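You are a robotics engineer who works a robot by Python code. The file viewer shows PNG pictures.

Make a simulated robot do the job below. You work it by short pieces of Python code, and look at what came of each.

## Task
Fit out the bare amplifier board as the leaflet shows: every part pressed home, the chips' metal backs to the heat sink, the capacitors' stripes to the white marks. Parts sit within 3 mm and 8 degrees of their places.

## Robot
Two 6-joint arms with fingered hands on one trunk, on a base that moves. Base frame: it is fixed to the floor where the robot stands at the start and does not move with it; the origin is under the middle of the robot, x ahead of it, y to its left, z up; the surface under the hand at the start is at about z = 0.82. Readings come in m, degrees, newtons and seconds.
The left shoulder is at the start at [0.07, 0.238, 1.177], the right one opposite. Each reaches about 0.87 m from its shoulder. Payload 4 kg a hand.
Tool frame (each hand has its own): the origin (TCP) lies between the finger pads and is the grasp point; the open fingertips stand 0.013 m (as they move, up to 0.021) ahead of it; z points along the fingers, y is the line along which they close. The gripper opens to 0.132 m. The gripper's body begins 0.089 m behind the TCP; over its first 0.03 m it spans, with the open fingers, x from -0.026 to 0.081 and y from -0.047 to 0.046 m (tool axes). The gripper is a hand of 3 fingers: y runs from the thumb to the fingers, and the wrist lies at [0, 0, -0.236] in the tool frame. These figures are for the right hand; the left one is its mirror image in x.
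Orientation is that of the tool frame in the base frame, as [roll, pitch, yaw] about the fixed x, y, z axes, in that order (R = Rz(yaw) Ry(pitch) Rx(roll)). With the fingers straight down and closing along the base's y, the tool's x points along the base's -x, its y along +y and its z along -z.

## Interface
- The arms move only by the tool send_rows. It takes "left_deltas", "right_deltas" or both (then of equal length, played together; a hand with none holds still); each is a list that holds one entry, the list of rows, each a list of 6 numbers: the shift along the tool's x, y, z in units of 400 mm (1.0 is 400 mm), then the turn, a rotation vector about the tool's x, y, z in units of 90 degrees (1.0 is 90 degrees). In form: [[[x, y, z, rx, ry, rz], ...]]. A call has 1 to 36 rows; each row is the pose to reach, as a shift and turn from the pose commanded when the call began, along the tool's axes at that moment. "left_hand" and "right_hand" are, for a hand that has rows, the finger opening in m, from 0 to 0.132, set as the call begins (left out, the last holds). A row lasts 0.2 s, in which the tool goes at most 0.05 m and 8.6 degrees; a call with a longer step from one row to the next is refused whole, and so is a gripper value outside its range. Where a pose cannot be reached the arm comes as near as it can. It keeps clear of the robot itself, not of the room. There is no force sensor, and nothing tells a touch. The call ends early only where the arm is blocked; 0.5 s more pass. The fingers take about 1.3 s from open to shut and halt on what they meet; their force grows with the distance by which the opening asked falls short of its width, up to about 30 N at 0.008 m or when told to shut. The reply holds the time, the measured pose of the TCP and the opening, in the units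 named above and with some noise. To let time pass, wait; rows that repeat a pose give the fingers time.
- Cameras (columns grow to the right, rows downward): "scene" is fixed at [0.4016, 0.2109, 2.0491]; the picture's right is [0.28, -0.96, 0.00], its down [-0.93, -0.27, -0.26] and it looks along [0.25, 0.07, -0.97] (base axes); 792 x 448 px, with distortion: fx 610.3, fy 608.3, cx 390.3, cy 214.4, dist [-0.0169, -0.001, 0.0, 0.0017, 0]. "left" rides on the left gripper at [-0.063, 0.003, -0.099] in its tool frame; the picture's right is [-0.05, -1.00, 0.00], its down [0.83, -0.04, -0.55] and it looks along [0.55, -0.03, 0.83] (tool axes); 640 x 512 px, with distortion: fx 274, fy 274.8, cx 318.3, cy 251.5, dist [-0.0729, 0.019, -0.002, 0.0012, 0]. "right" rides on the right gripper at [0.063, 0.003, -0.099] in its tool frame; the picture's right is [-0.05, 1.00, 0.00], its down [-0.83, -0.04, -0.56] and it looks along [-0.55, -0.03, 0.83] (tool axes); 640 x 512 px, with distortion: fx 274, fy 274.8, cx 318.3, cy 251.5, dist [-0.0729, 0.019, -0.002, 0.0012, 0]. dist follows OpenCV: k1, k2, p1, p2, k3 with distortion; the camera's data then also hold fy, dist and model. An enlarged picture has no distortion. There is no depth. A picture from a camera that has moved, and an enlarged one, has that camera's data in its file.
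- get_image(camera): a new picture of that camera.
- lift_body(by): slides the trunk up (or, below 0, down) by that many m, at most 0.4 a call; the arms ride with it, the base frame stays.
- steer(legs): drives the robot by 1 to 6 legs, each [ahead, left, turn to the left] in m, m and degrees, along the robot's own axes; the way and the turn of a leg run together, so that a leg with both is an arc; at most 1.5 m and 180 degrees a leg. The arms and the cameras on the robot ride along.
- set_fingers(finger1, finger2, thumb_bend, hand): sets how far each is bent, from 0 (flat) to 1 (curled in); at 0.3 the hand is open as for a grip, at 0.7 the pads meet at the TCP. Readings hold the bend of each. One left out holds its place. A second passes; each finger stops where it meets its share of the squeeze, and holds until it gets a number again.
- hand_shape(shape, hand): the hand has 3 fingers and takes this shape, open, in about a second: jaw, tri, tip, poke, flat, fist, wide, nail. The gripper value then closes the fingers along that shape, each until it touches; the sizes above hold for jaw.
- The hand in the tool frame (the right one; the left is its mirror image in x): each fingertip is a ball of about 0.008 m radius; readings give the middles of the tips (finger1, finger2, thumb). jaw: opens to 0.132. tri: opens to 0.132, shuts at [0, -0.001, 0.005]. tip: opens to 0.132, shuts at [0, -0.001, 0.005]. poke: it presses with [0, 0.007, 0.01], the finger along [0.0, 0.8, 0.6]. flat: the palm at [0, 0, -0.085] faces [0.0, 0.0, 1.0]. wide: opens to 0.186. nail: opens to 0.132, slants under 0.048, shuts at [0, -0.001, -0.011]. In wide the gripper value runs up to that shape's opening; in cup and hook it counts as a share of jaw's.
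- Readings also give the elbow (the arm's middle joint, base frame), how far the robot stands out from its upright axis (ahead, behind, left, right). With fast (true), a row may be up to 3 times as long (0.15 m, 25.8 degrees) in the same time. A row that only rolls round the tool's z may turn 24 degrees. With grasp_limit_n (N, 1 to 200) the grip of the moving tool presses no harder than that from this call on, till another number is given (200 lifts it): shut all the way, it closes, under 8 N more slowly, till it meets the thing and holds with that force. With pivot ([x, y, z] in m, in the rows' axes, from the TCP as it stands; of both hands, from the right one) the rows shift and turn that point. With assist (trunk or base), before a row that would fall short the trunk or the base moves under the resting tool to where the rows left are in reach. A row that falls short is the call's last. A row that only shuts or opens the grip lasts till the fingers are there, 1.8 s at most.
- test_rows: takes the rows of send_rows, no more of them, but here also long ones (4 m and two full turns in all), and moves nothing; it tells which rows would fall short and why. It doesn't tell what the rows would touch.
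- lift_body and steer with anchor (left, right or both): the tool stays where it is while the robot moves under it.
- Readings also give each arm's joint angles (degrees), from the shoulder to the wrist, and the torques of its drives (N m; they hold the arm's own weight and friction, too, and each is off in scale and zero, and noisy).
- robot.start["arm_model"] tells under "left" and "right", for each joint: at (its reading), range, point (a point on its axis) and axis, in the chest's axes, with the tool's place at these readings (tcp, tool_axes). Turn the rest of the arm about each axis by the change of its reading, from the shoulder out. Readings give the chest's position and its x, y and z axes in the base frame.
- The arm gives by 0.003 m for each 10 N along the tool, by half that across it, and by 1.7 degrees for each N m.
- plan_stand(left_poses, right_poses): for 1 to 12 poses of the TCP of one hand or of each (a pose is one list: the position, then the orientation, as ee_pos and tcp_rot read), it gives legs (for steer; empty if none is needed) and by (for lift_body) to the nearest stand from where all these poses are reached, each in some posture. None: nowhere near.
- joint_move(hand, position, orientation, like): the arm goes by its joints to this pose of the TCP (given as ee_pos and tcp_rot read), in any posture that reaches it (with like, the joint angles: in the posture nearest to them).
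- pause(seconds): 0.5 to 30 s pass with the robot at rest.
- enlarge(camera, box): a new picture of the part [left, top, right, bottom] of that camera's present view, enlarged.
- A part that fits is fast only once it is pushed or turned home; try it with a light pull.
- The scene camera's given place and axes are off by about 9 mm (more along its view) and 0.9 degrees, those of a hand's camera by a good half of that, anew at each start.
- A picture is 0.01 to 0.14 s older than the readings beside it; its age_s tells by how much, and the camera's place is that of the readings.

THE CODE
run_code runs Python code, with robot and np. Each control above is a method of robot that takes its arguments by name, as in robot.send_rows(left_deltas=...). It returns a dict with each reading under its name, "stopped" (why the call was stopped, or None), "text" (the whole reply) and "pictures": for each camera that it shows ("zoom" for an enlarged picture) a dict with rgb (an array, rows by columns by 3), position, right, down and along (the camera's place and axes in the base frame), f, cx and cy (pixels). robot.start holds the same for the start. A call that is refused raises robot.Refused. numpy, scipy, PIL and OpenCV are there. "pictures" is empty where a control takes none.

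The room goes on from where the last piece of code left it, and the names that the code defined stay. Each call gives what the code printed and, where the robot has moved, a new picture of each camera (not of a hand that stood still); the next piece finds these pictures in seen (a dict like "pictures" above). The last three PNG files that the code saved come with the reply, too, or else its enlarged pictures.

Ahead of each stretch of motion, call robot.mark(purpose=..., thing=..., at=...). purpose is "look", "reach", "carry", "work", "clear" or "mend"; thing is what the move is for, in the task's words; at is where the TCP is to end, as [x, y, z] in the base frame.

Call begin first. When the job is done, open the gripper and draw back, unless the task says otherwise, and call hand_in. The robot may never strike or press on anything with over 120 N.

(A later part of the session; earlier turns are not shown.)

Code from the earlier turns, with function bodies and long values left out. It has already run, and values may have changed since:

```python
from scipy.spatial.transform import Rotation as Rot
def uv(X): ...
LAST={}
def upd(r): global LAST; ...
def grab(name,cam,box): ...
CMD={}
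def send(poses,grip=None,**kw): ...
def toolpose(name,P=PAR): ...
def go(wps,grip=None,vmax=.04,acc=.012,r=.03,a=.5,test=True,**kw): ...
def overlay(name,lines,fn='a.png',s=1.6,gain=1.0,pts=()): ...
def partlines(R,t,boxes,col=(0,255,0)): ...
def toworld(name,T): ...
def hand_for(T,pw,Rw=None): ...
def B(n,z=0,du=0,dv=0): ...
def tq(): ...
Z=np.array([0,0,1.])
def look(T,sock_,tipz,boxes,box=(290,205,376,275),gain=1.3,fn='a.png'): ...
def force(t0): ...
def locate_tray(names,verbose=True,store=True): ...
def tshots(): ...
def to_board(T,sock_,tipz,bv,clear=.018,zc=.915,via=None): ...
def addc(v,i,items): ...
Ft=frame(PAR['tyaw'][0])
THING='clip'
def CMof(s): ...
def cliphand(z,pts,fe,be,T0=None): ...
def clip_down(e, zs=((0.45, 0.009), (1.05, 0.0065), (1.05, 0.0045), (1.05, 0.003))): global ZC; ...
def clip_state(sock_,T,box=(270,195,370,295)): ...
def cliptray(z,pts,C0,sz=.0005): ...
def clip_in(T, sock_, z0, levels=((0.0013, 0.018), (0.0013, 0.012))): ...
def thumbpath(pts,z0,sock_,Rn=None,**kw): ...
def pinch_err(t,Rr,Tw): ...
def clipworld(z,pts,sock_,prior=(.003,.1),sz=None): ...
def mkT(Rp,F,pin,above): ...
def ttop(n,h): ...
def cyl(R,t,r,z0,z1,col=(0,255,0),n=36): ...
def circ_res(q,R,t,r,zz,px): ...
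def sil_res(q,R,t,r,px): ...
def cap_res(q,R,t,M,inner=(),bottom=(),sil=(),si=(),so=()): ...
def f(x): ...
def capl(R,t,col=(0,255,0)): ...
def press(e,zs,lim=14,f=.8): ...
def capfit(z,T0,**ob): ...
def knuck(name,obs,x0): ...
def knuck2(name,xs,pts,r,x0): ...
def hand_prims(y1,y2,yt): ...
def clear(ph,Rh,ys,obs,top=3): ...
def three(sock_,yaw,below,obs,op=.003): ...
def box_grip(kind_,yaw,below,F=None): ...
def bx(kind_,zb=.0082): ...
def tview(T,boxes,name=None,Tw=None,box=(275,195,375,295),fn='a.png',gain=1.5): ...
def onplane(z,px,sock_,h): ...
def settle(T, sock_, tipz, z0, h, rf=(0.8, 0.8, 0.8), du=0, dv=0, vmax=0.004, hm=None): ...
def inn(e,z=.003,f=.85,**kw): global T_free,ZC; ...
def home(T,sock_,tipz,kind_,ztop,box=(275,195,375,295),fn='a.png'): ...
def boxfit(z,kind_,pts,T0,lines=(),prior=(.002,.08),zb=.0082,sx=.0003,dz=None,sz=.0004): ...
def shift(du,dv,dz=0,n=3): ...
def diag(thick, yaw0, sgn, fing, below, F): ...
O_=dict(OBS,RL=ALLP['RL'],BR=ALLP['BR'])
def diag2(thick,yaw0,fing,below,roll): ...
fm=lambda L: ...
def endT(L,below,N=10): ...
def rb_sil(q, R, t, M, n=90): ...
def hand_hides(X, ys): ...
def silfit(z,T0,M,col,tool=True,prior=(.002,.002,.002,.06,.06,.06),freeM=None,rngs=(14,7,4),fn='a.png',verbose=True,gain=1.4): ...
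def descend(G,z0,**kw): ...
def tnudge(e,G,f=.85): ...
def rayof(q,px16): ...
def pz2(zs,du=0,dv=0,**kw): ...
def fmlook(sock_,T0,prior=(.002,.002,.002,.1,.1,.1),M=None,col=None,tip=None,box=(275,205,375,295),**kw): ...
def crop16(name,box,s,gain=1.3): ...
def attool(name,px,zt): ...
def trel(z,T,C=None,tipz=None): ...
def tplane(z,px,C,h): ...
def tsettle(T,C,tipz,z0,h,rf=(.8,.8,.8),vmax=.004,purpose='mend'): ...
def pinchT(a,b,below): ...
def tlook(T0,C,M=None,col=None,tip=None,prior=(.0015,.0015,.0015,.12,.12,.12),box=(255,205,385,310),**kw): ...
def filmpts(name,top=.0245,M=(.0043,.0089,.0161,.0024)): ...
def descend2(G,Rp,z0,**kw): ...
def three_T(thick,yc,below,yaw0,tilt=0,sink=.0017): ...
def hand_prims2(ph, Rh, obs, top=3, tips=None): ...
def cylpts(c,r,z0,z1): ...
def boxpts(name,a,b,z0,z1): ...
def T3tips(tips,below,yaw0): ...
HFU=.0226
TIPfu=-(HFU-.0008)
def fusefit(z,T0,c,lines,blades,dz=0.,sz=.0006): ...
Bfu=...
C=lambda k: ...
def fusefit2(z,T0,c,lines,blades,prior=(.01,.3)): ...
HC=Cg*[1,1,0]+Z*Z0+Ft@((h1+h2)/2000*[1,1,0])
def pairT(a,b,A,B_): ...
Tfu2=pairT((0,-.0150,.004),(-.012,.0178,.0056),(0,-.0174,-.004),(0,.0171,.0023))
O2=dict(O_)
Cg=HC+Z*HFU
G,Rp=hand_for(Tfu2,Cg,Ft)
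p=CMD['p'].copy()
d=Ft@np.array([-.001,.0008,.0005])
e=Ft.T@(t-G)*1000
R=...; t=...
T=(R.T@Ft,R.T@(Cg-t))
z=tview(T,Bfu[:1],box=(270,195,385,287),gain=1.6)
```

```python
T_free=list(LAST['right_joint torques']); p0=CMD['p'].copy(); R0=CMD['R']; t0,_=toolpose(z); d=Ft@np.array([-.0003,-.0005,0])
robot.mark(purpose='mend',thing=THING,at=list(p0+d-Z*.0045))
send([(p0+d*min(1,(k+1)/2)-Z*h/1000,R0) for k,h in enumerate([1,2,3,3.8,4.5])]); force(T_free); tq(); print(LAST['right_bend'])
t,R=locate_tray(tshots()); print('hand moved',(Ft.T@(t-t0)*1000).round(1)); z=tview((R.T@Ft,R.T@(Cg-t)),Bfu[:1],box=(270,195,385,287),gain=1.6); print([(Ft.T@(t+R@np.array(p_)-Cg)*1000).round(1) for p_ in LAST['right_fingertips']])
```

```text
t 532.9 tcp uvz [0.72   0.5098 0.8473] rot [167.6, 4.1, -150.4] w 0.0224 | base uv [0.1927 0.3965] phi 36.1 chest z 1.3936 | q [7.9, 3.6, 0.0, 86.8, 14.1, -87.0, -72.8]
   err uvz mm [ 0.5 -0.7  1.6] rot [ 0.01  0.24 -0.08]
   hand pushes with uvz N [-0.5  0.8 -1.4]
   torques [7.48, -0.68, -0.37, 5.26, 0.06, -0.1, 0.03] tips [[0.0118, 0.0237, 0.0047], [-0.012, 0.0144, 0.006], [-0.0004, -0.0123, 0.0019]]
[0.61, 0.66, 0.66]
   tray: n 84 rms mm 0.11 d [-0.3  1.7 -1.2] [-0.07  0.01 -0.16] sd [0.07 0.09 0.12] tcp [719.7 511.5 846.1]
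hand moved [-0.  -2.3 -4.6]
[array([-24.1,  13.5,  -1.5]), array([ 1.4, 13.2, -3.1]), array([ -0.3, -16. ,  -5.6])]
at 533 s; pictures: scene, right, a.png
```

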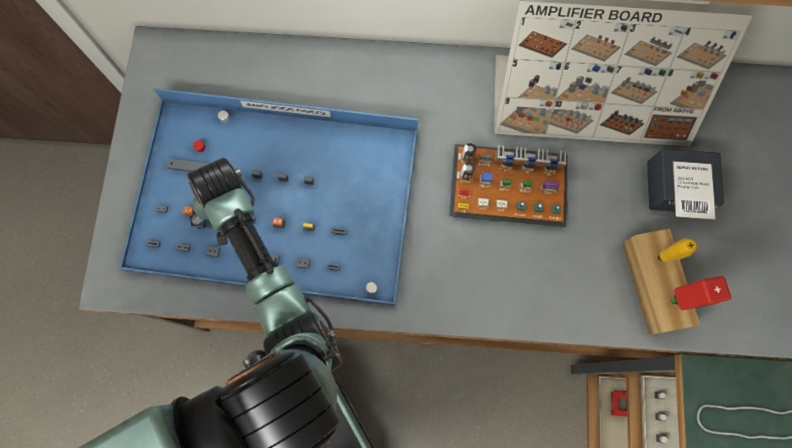

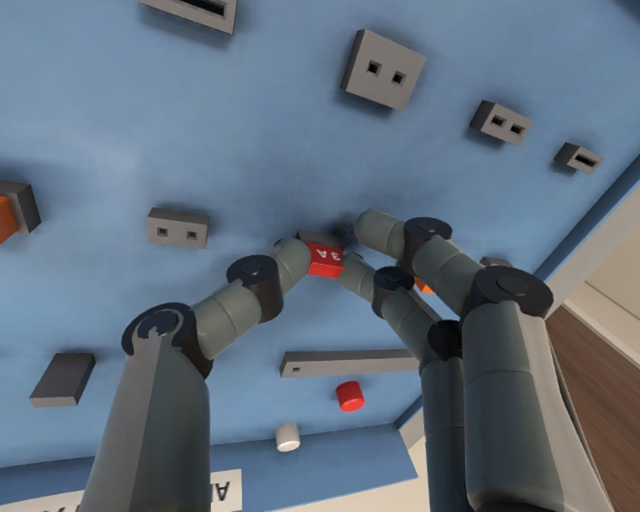

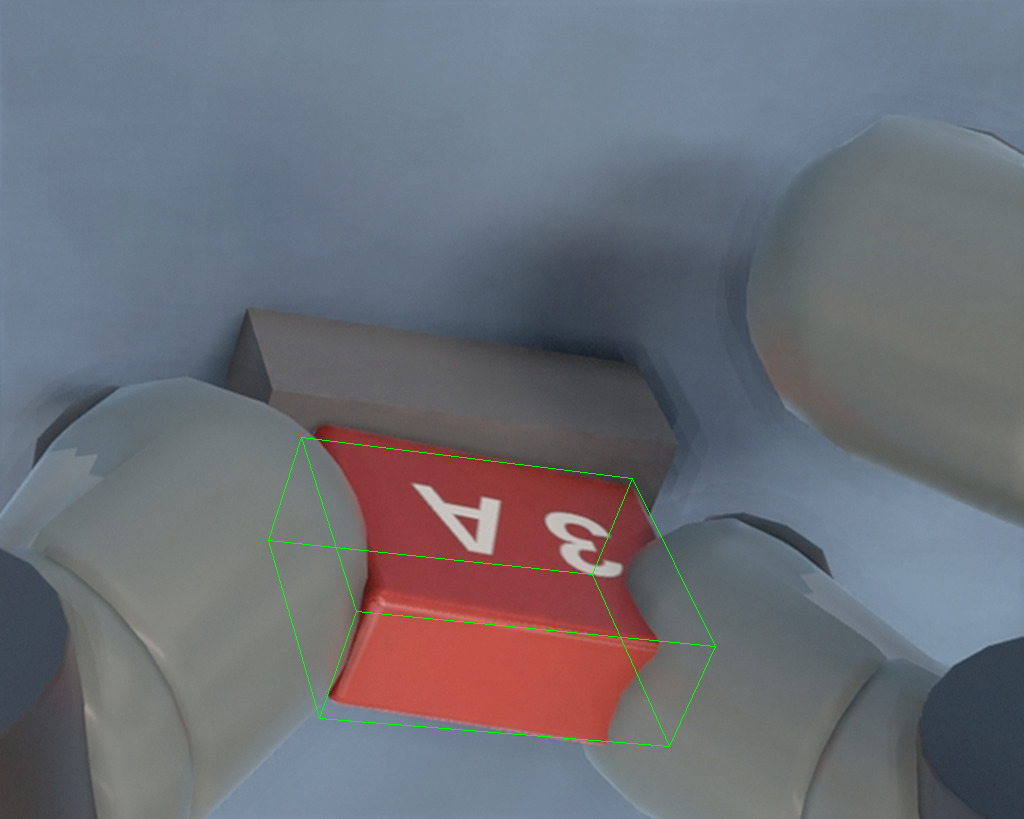

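```python
r=upd(robot.set_fingers(finger2=.61,thumb_bend=.645,hand='right')); tq()
t,R=locate_tray(tshots()); G2=G+Ft@np.array([0,.0004,-.0015]); print(uv(G2-t)*1000)
robot.mark(purpose='mend',thing=THING,at=list(G2)); p=CMD['p'].copy(); d=G2-t
send([(p+d*(k+1)/3,CMD['R']) for k in range(3)],grasp_limit_n=26)
t,R=locate_tray(tshots()); e=Ft.T@(t-G2)*1000; print('off',e.round(1)); z=tview((R.T@Ft,R.T@(Cg-t)),Bfu[:1],box=(270,195,385,287),gain=1.6)
print([(Ft.T@(t+R@np.array(p_)-Cg)*1000).round(1) for p_ in ([-.012,.0178,.0056],[0,-.015,.004])])
```

```text
torques [8.79, -0.21, -0.34, 5.87, 0.09, 0.03, 0.04] tips [[0.0118, 0.0237, 0.0047], [-0.0121, 0.0223, 0.006], [-0.0002, -0.0188, 0.0027]]
   tray: n 84 rms mm 0.11 d [-0.4  1.7 -1.3] [-0.08  0.07 -0.05] sd [0.07 0.09 0.12] tcp [719.1 511.7 845.5]
[0.335  1.0016 3.2754]
t 534.5 tcp uvz [0.7201 0.5108 0.8483] rot [167.6, 4.3, -150.4] w 0.0282 | base uv [0.1927 0.3965] phi 36.1 chest z 1.3936 | q [8.0, 3.4, 0.0, 87.4, 14.0, -87.5, -72.6]
   err uvz mm [ 0.4 -0.7 -0.7] rot [ 0.08  0.05 -0.08]
   tray: n 89 rms mm 0.12 d [-1.2  2.2  0.9] [-0.08  0.11 -0.15] sd [0.08 0.09 0.13] tcp [718.9 513.  849.2]
off [-0.5  0.3  0.4]
[array([-0.5, 17.7,  1.2]), array([ -0.6, -16.7,  -5.1])]
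at 535 s; pictures: scene, right, a.png
```

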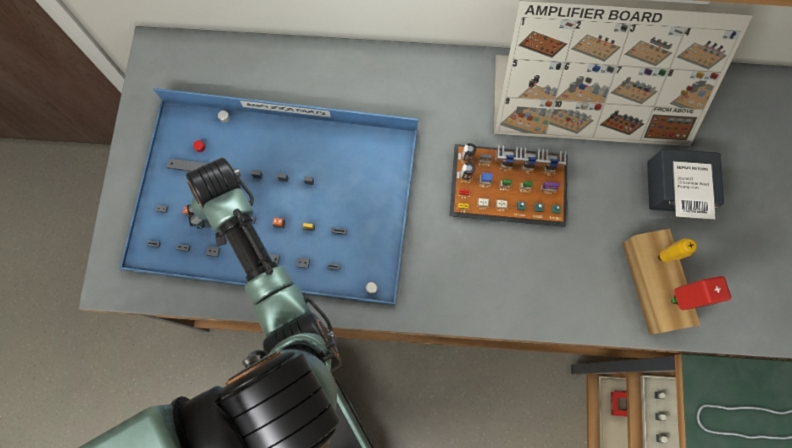

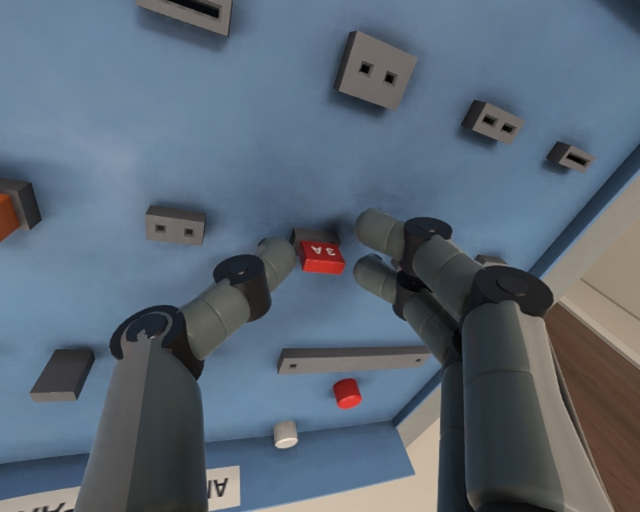

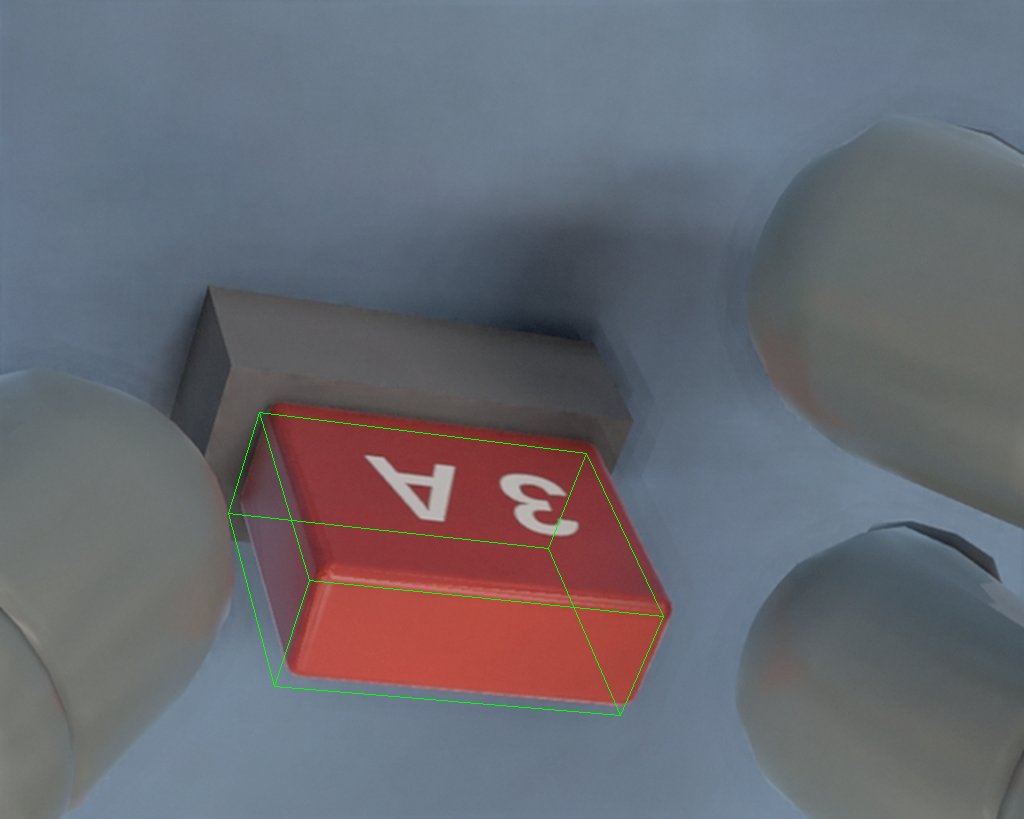

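```python
Cg=Cg+Ft@np.array([-.0004,.0005,0])
r=upd(robot.set_fingers(finger2=.72,thumb_bend=.68,hand='right')); print(r['right_bend'],r['right_gripper_width']); tq()
t,R=locate_tray(tshots()); z=tview((R.T@Ft,R.T@(Cg-t)),Bfu[:1],box=(270,195,385,287),gain=1.6); print([(Ft.T@(t+R@np.array(p_)-Cg)*1000).round(1) for p_ in LAST['right_fingertips']])
```

```text
[0.61, 0.65, 0.69] 0.0226
   torques [7.69, -0.64, -0.28, 5.28, 0.51, 0.06, 0.06] tips [[0.0118, 0.0237, 0.0047], [-0.0123, 0.0167, 0.0072], [-0.0006, -0.0131, 0.0048]]
   tray: n 97 rms mm 0.12 d [-1.7  2.2 -0.3] [-0.09  0.12 -0.17] sd [0.07 0.08 0.11] tcp [718.9 512.2 850.5]
[array([-24.5,  13.7,   2.8]), array([ 0.5, 15.9,  0.7]), array([ -0.3, -15.8,  -4.2])]
at 536 s; pictures: scene, right, a.png
```

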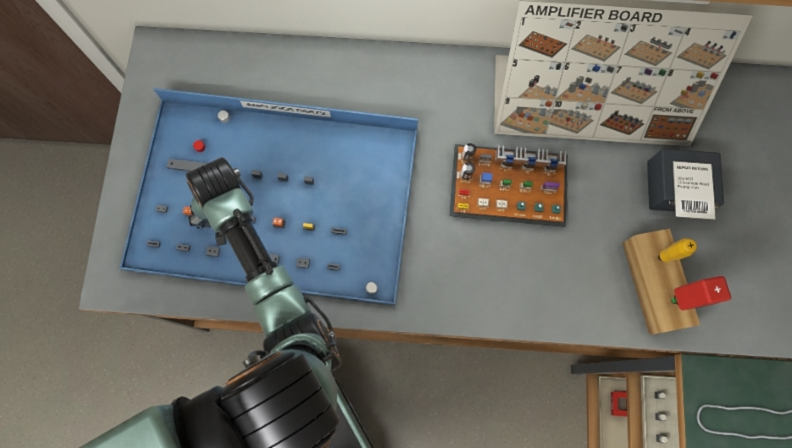

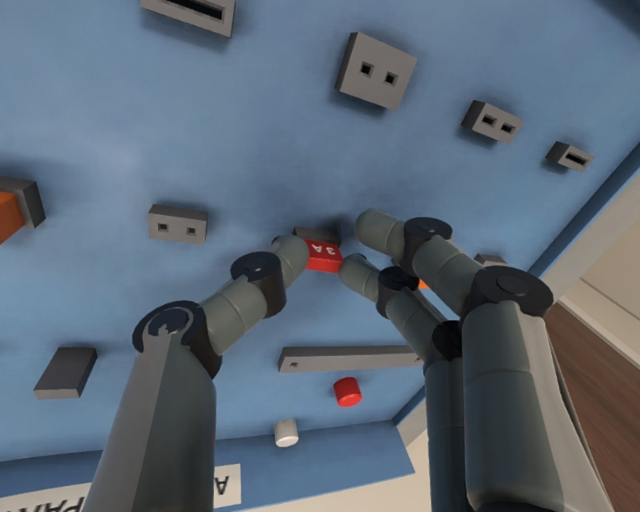

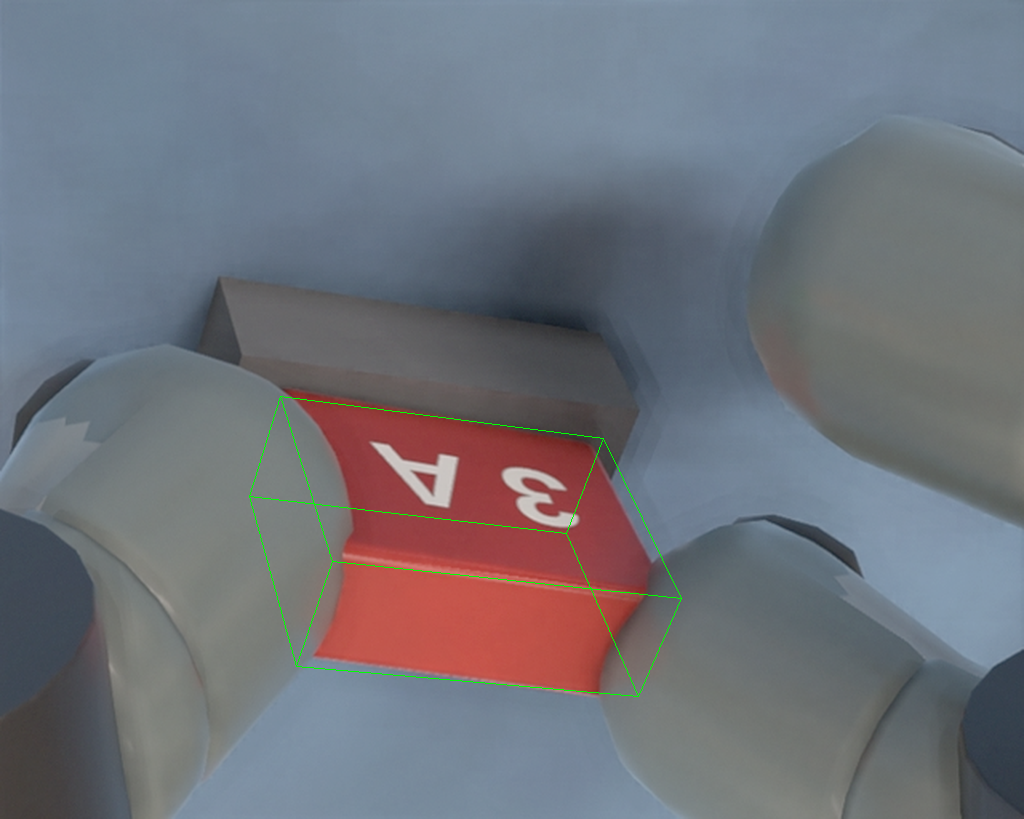

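```python
def tstep(hs,d=np.zeros(3)):
    send([(p0+d-Z*h/1000,R0) for h in hs]); force(T_free); tq(); print(LAST['right_bend'])
    t,R=locate_tray(tshots()); print('hand moved',(Ft.T@(t-t0)*1000).round(1)); z=tview((R.T@Ft,R.T@(Cg-t)),Bfu[:1],box=(270,195,385,287),gain=1.6); print([(Ft.T@(t+R@np.array(p_)-Cg)*1000).round(1) for p_ in LAST['right_fingertips']]); return z
p0=CMD['p'].copy(); R0=CMD['R']; t0,_=toolpose(z); T_free=[8.7,-.15,-.33,5.8,.09,0,.05]
robot.mark(purpose='mend',thing=THING,at=list(p0-Z*.003))
z=tstep([1,2,3],Ft@np.array([0,-.0004,0]))
```

```text
t 536.5 tcp uvz [0.7207 0.5106 0.8496] rot [167.6, 4.4, -150.4] w 0.021 | base uv [0.1927 0.3965] phi 36.1 chest z 1.3947 | q [8.0, 3.5, 0.0, 87.1, 14.0, -87.2, -72.7]
   err uvz mm [ 0.9 -0.5  3.6] rot [ 0.11 -0.04 -0.08]
   hand pushes with uvz N [-1.   3.3 -6.5]
   torques [6.26, -1.35, -0.33, 3.95, 0.71, 0.11, 0.02] tips [[0.0118, 0.0237, 0.0047], [-0.0125, 0.0175, 0.0071], [0.0005, -0.011, 0.0041]]
[0.61, 0.64, 0.69]
   tray: n 88 rms mm 0.12 d [-1.   1.1 -1.2] [-0.12  0.11 -0.18] sd [0.07 0.09 0.12] tcp [719.7 511.7 848.4]
hand moved [ 0.8 -0.5 -2. ]
[array([-23.7,  13.2,   0.8]), array([ 1.3, 16.2, -1.1]), array([ -1.2, -14.9,  -5.2])]
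at 537 s; pictures: scene, a.png
```

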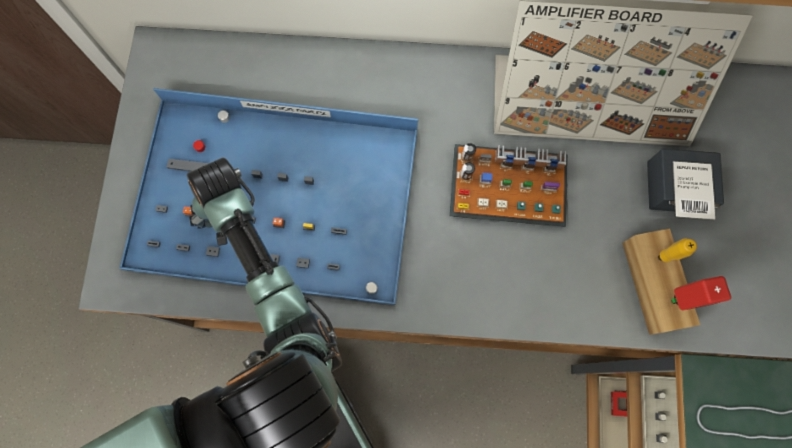

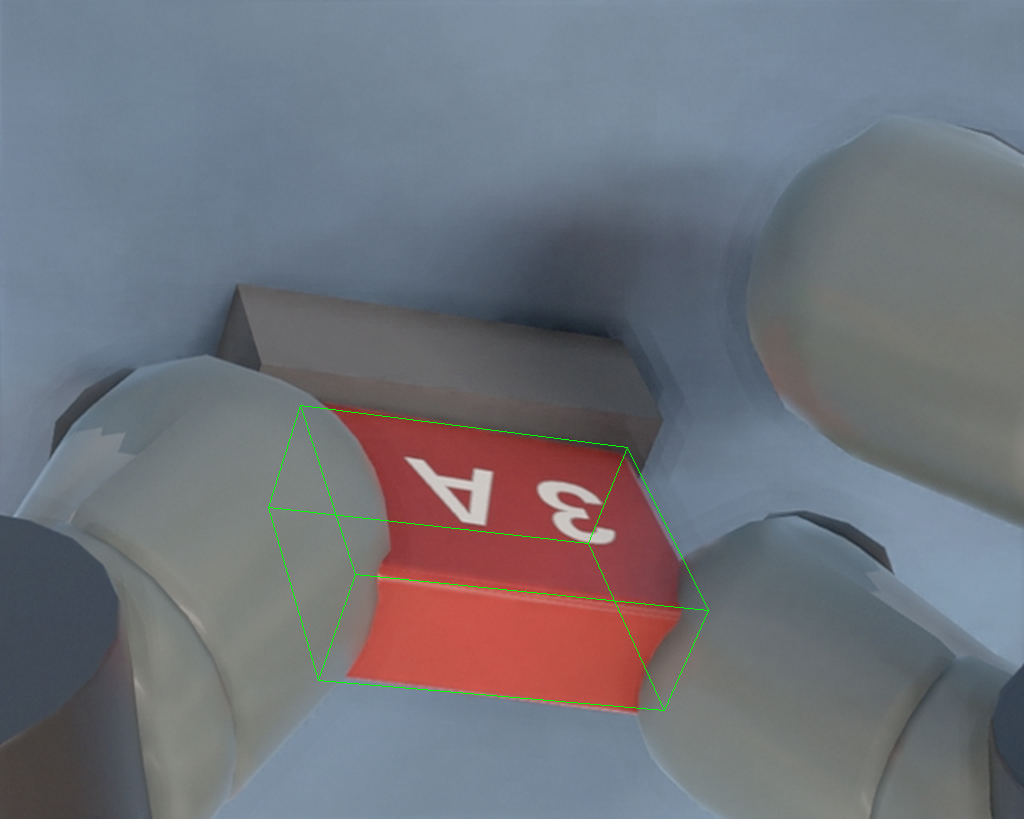

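```python
z=tstep([4,5],Ft@np.array([-.0003,-.0014,0]))
```

```text
t 537.3 tcp uvz [0.7199 0.5088 0.8477] rot [167.6, 4.5, -150.4] w 0.0204 | base uv [0.1927 0.3965] phi 36.1 chest z 1.3947 | q [8.0, 3.6, 0.0, 86.9, 14.2, -86.9, -72.8]
   err uvz mm [ 0.4 -1.3  3.7] rot [ 0.14 -0.14 -0.08]
   hand pushes with uvz N [-0.5  3.4 -8.6]
   torques [6.2, -1.91, -0.4, 3.09, 0.38, 0.03, 0.05] tips [[0.0118, 0.0237, 0.0047], [-0.0125, 0.0186, 0.0075], [0.0001, -0.01, 0.0041]]
[0.61, 0.63, 0.69]
   tray: n 85 rms mm 0.11 d [ 0.1  2.3 -0.6] [-0.1   0.14 -0.18] sd [0.07 0.09 0.12] tcp [719.9 511.1 847.1]
hand moved [ 1.1 -1.  -3.3]
[array([-23.4,  12.7,  -0.5]), array([ 1.1, 16.7, -2.5]), array([ -0.9, -14.4,  -6.2])]
at 537 s; pictures: scene, a.png
```

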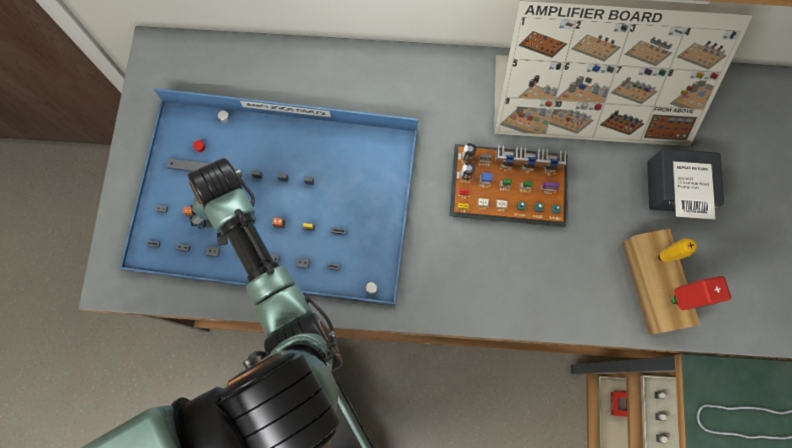

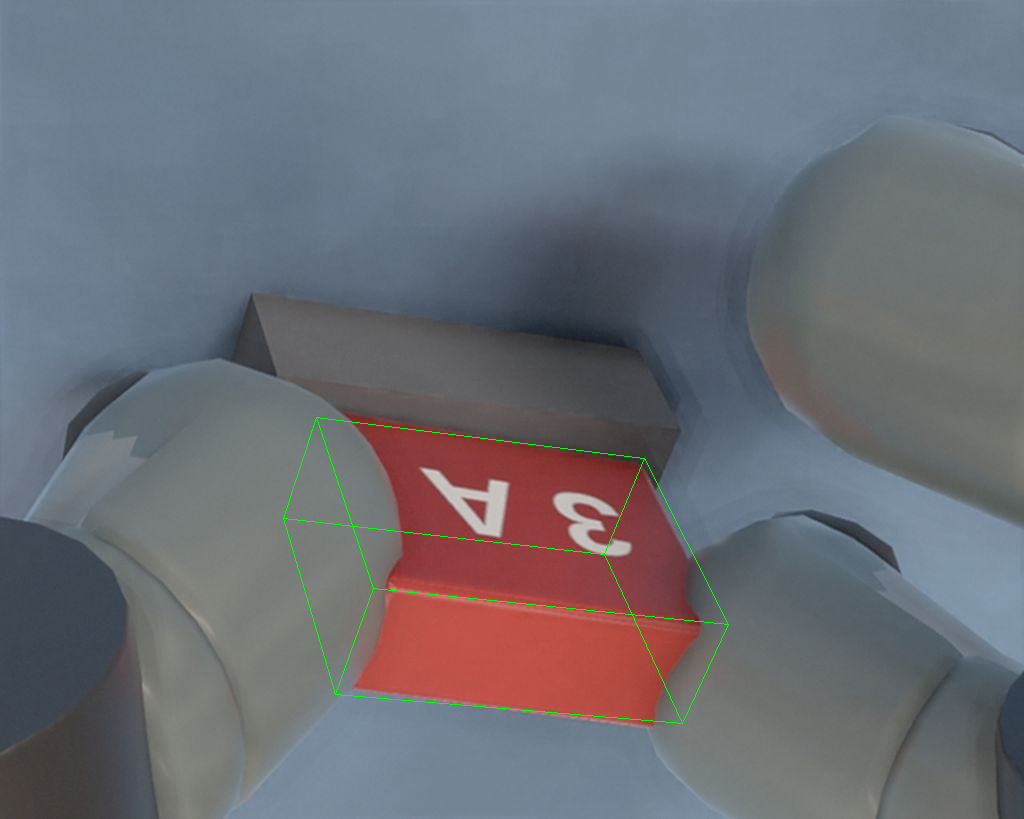

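```python
import inspect
z=tview(Tfu2,Bfu,box=(265,180,385,300)); print(z)
```

```text
r245_z
at 537 s; pictures: a.png
```

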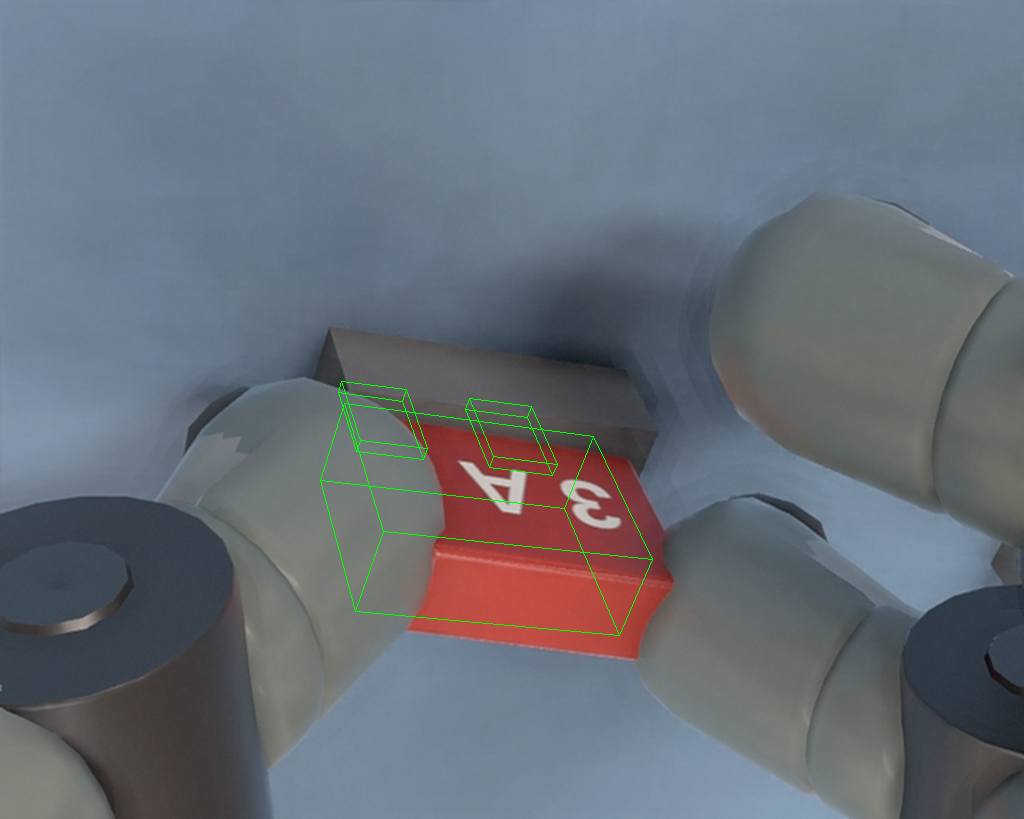

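```python
THING='3 A fuse'
pc=CMD['p'].copy(); Rc=CMD['R'].copy(); print(uv(pc-p0)*1000)
robot.mark(purpose='carry',thing=THING,at=list(pc*[1,1,0]+Z*(p0[2]+.022)))
zs=[-3.5,-1.5,0,.6,1.5,3,5,8,12,16,20,22]
send([(pc*[1,1,0]+Z*(p0[2]+h/1000),Rc) for h in zs],grasp_limit_n=15); tq(); print(LAST['right_bend'])
t,R=locate_tray(tshots())
z=tview(Tfu2,Bfu,box=(270,185,385,290)); print(z)
```

```text
[-0.3337 -1.3923 -5.    ]
t 539.8 tcp uvz [0.7208 0.51   0.8715] rot [167.6, 4.2, -150.4] w 0.0211 | base uv [0.1927 0.3965] phi 36.1 chest z 1.3929 | q [8.1, 3.9, 0.0, 91.2, 14.5, -91.4, -71.7]
   err uvz mm [ 1.4 -0.1  0.5] rot [ 0.04  0.15 -0.08]
   torques [9.08, 0.0, -0.31, 6.07, 0.08, -0.05, 0.11] tips [[0.0118, 0.0237, 0.0047], [-0.012, 0.0171, 0.0072], [0.0, -0.0105, 0.0036]]
[0.61, 0.64, 0.69]
   tray: n 157 rms mm 0.15 d [-0.9  1.2 -0.1] [-0.13 -0.03 -0.18] sd [0.08 0.08 0.1 ] tcp [720.  511.2 871.4]
r246_z
at 540 s; pictures: scene, right, a.png
```

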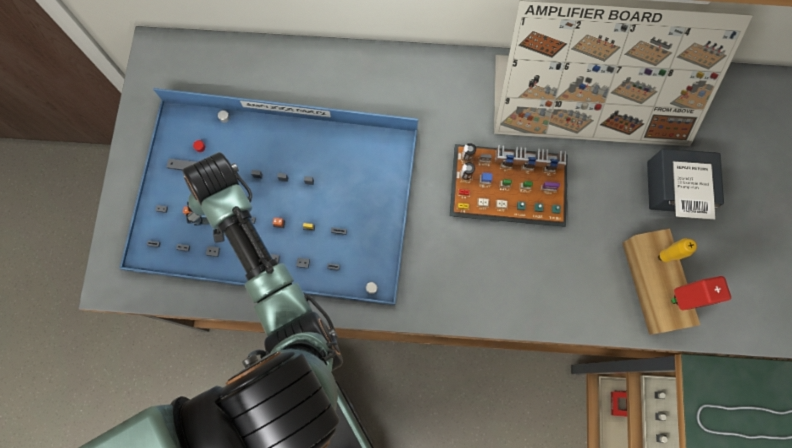

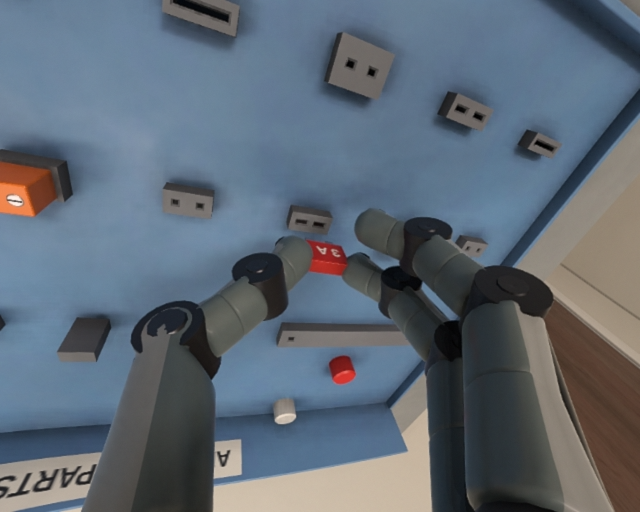

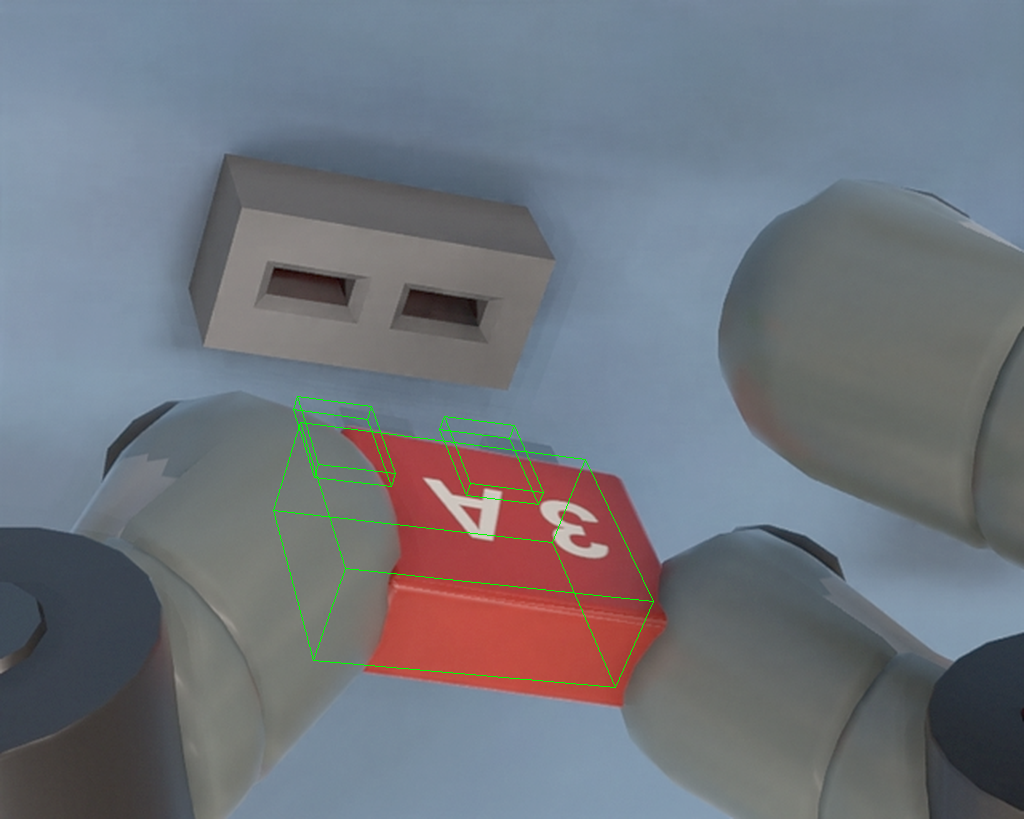

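```python
z=tview(Tfu2,[],box=(295,225,360,280),gain=1.6); print(z)
```

```text
r246_z
at 540 s; pictures: a.png
```

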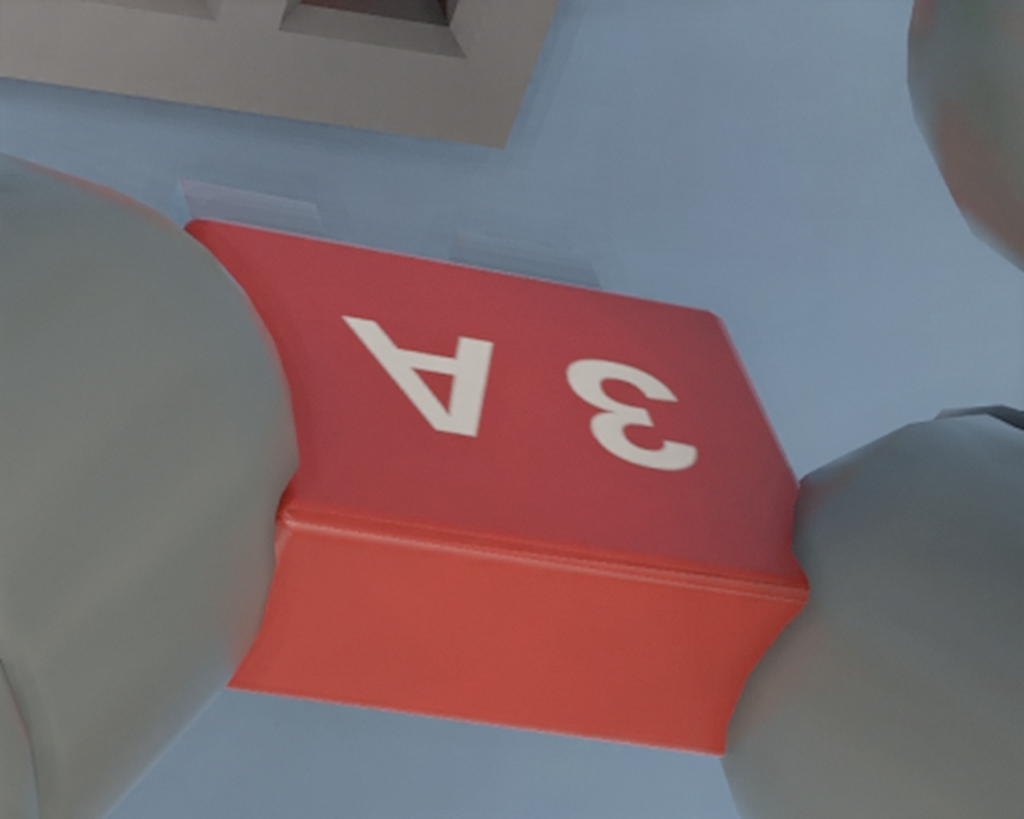

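```python
Tfu3=fusefit2(z,Tfu2,{'t--':(275,517),'t-+':(813,591),'b--':(184,218),'b-+':(721,310)},[('t+-','t++',[(232,687),(722,756)])],[(182,180),(316,204),(455,229),(590,255)])
overlay(z,partlines(*toworld(z,Tfu3),Bfu),'a.png',gain=1.6)
ph,Rh=hand_for(Tfu3,B('F3',HFU)); print(hand_prims2(ph,Rh,O_,5)); print(uv(ph),Rot.from_matrix(Rh).as_euler('xyz',degrees=True))
```

```text
res [-5.7 -1.6  7.4  3.4  2.2  4.1 -4.5  3.7  1.3 -0.6  2.3 -0.5 -0.6 -1.1 -3.1 -2.5  1.7  3.3 -0.3  0.2  0.3 -0.1  0.   0.1]
t mm [-9.6  3.3  7. ] sd [0.2 0.  0.3] rot sd [0.1 0.2 0.2]
turn [ 1.6  1.8 -1.8] shift [ 2.7  3.3 -2.3] tips [array([-27.6,  10.3,   3.8]), array([-3. , 13.5,  2.5]), array([ -3.7, -16.7,   0. ])]
[(19.4, 'RL', 'th tip'), (22.9, 'CP2', 'f2 tip'), (35.8, 'FM1', 'th mid'), (52.1, 'C1', 'th mid'), (57.5, 'sink', 'th mid')]
[0.8144 0.0108 0.8647] [ 169.8998    5.5118 -147.0687]
at 540 s; pictures: a.png
```

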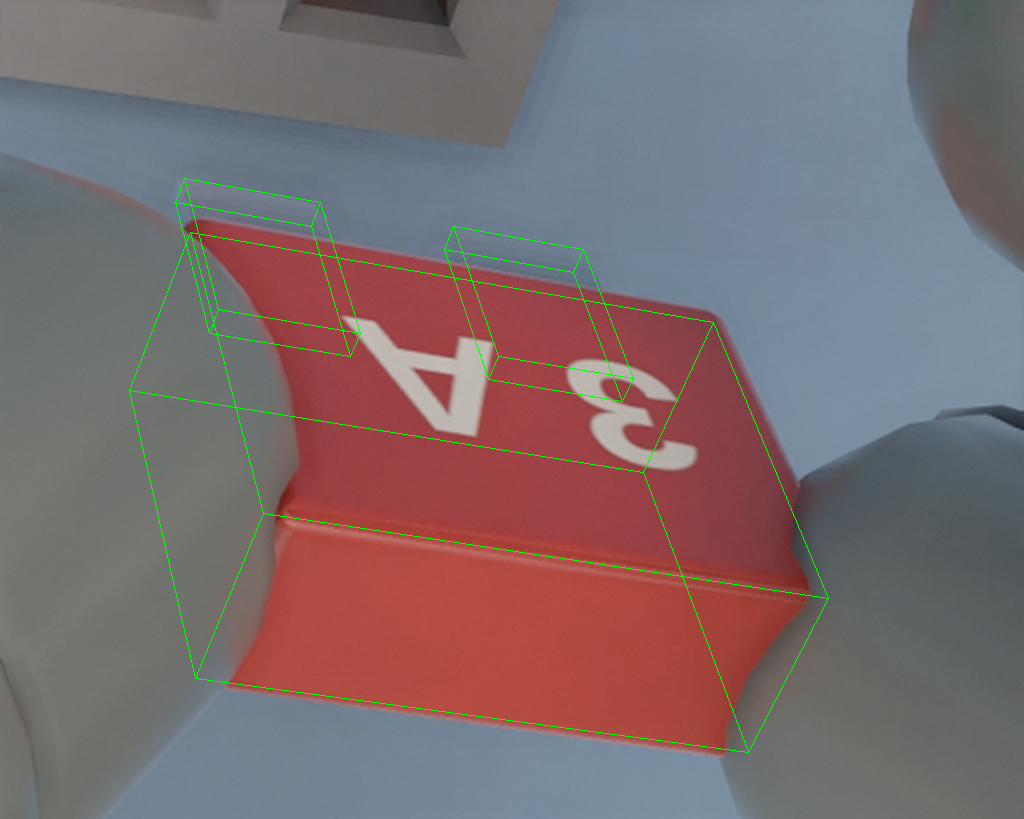

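```python
L_=[('t+-','t++',[(240,688),(715,755)]),('t--','t-+',[(300,517),(790,585)]),('b-+','t-+',[(750,378),(795,473)]),('b--','b-+',[(250,228),(650,298)])]
Tfu3=fusefit(z,Tfu2,{'b--':(186,218),'b-+':(721,310)},L_,[(182,180),(316,204),(455,229),(590,255)],dz=0.,sz=.001)
overlay(z,partlines(*toworld(z,Tfu3),Bfu),'a.png',gain=1.6)
ph,Rh=hand_for(Tfu3,B('F3',HFU)); print(hand_prims2(ph,Rh,O_,5)); print(uv(ph),Rot.from_matrix(Rh).as_euler('xyz',degrees=True))
```

```text
res [-1.2  2.9  2.   4.1 -2.1 -2.1  1.1 -1.6  0.3 -1.8 -0.2 -2.8  0.6  2.1  2.8  0.1  0.8 -0.3 -3.6 -3.5 -0.3  0.9 -0.3 -0.2 -0.1  0.2  1.1]
t mm [-6.8  3.5  3.4] sd [0.2 0.1 0.3] rot sd [0.3 0.2 0.2]
turn [ 1.7  0.3 -1.7] shift [-0.   1.7  1.1] tips [array([-24.7,  11.9,   1. ]), array([-0.2, 15. , -0.9]), array([ -1.1, -15.2,  -3.3])]
[(15.2, 'RL', 'th mid'), (20.1, 'CP2', 'th tip'), (32.9, 'FM1', 'th mid'), (48.4, 'C1', 'th mid'), (53.0, 'sink', 'th mid')]
[0.8172 0.0123 0.8615] [ 169.5144    4.0736 -147.2055]
at 540 s; pictures: a.png
```

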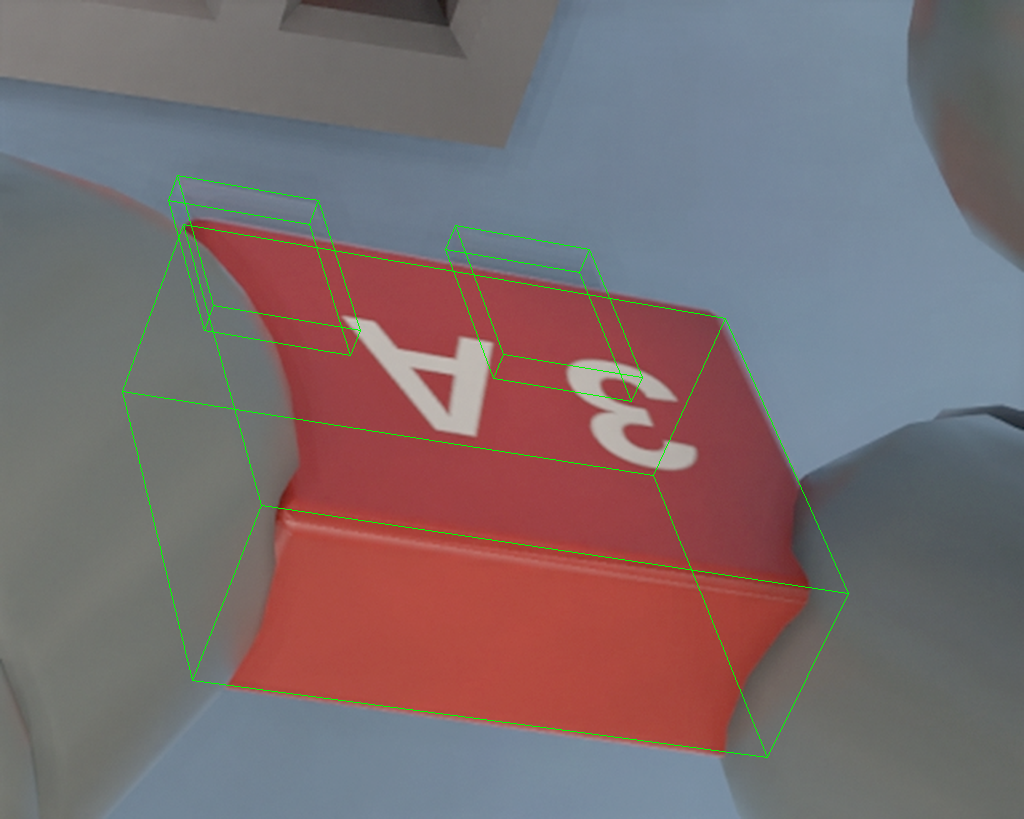

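```python
robot.mark(purpose='carry',thing=THING,at=list(CMD['p']*[1,1,0]+Z*.925))
go([(CMD['p']*[1,1,0]+Z*.925,CMD['R'])],vmax=.025,acc=.007,a=0,test=False)
to_board(Tfu3,'F3',TIPfu,.27,clear=.011,zc=.925); tq()
e,rv,z=look(Tfu3,'F3',TIPfu,Bfu,box=(285,200,375,280))
```

```text
t 541.2 tcp uvz [0.7208 0.5093 0.9234] rot [167.6, 4.2, -150.4] w 0.021 | base uv [0.1927 0.3965] phi 36.1 chest z 1.3929 | q [9.7, 4.3, 0.0, 98.6, 15.1, -100.1, -69.4]
   err uvz mm [ 1.3 -0.8 -1.6] rot [ 0.04  0.15 -0.08]
t 543.1 tcp uvz [0.7263 0.3888 0.9232] rot [167.6, 4.2, -150.4] w 0.021 | base uv [0.1974 0.2706] phi 36.0 chest z 1.3937 | q [9.8, 4.3, 0.0, 98.4, 15.2, -100.1, -69.5]
t 547.1 tcp uvz [0.8174 0.0111 0.8792] rot [169.6, 3.9, -147.3] w 0.0205 | base uv [0.1974 0.2708] phi 36.0 chest z 1.3937 | q [-20.6, 64.9, 0.0, 78.4, 81.0, -60.8, -92.6]
   err uvz mm [ 0.2 -1.2 -0.5] rot [-0.14  0.13 -0.1 ]
   torques [3.11, 12.97, -0.35, 1.7, 0.1, 0.03, 0.12] tips [[0.0118, 0.0237, 0.0047], [-0.0119, 0.0184, 0.0081], [0.0, -0.0105, 0.0036]]
   located: n 146 rms mm 0.07 d [-0.3  0.7  0.4] [ 0.04 -0.44 -0.16] sd [0.05 0.08 0.12] tcp [817.1  11.8 879.6]
   tip rel socket mm [ 0.1 -0.6 18.9] rot [-0.1 -0.3 -0.3]
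   view r247_z
at 547 s; pictures: scene, right, left, a.png
```

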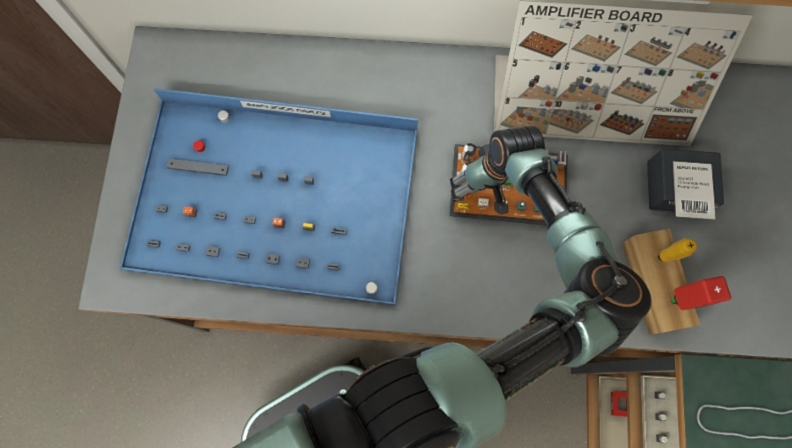

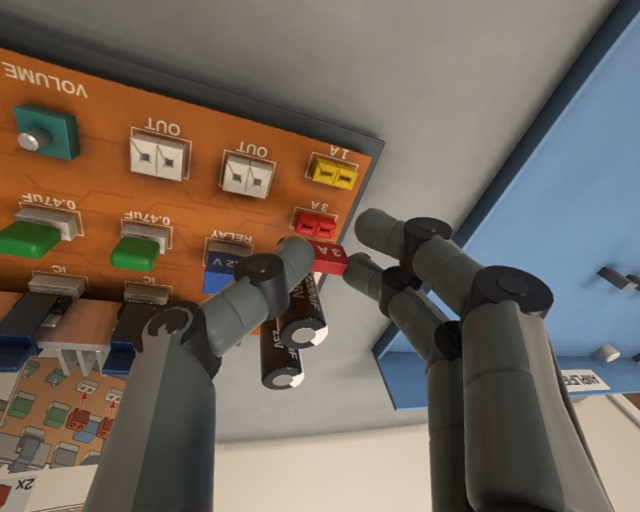

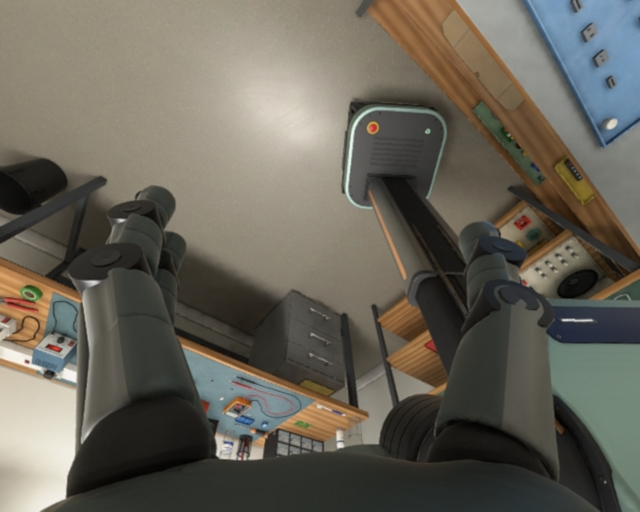

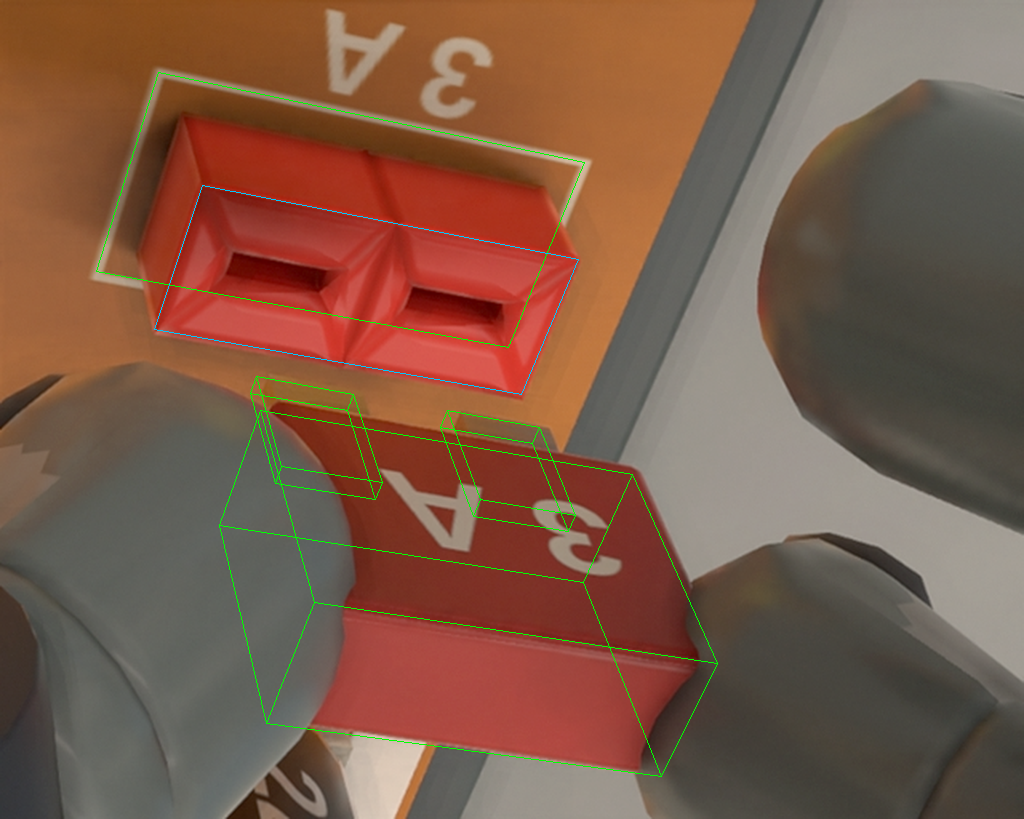

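```python
grab(z,'right',[295,225,360,280]); overlay(z,partlines(*toworld(z,Tfu3),Bfu),'a.png',gain=1.9); print(LAST['right_bend'])
```

```text
[0.61, 0.64, 0.69]
at 547 s; pictures: a.png
```

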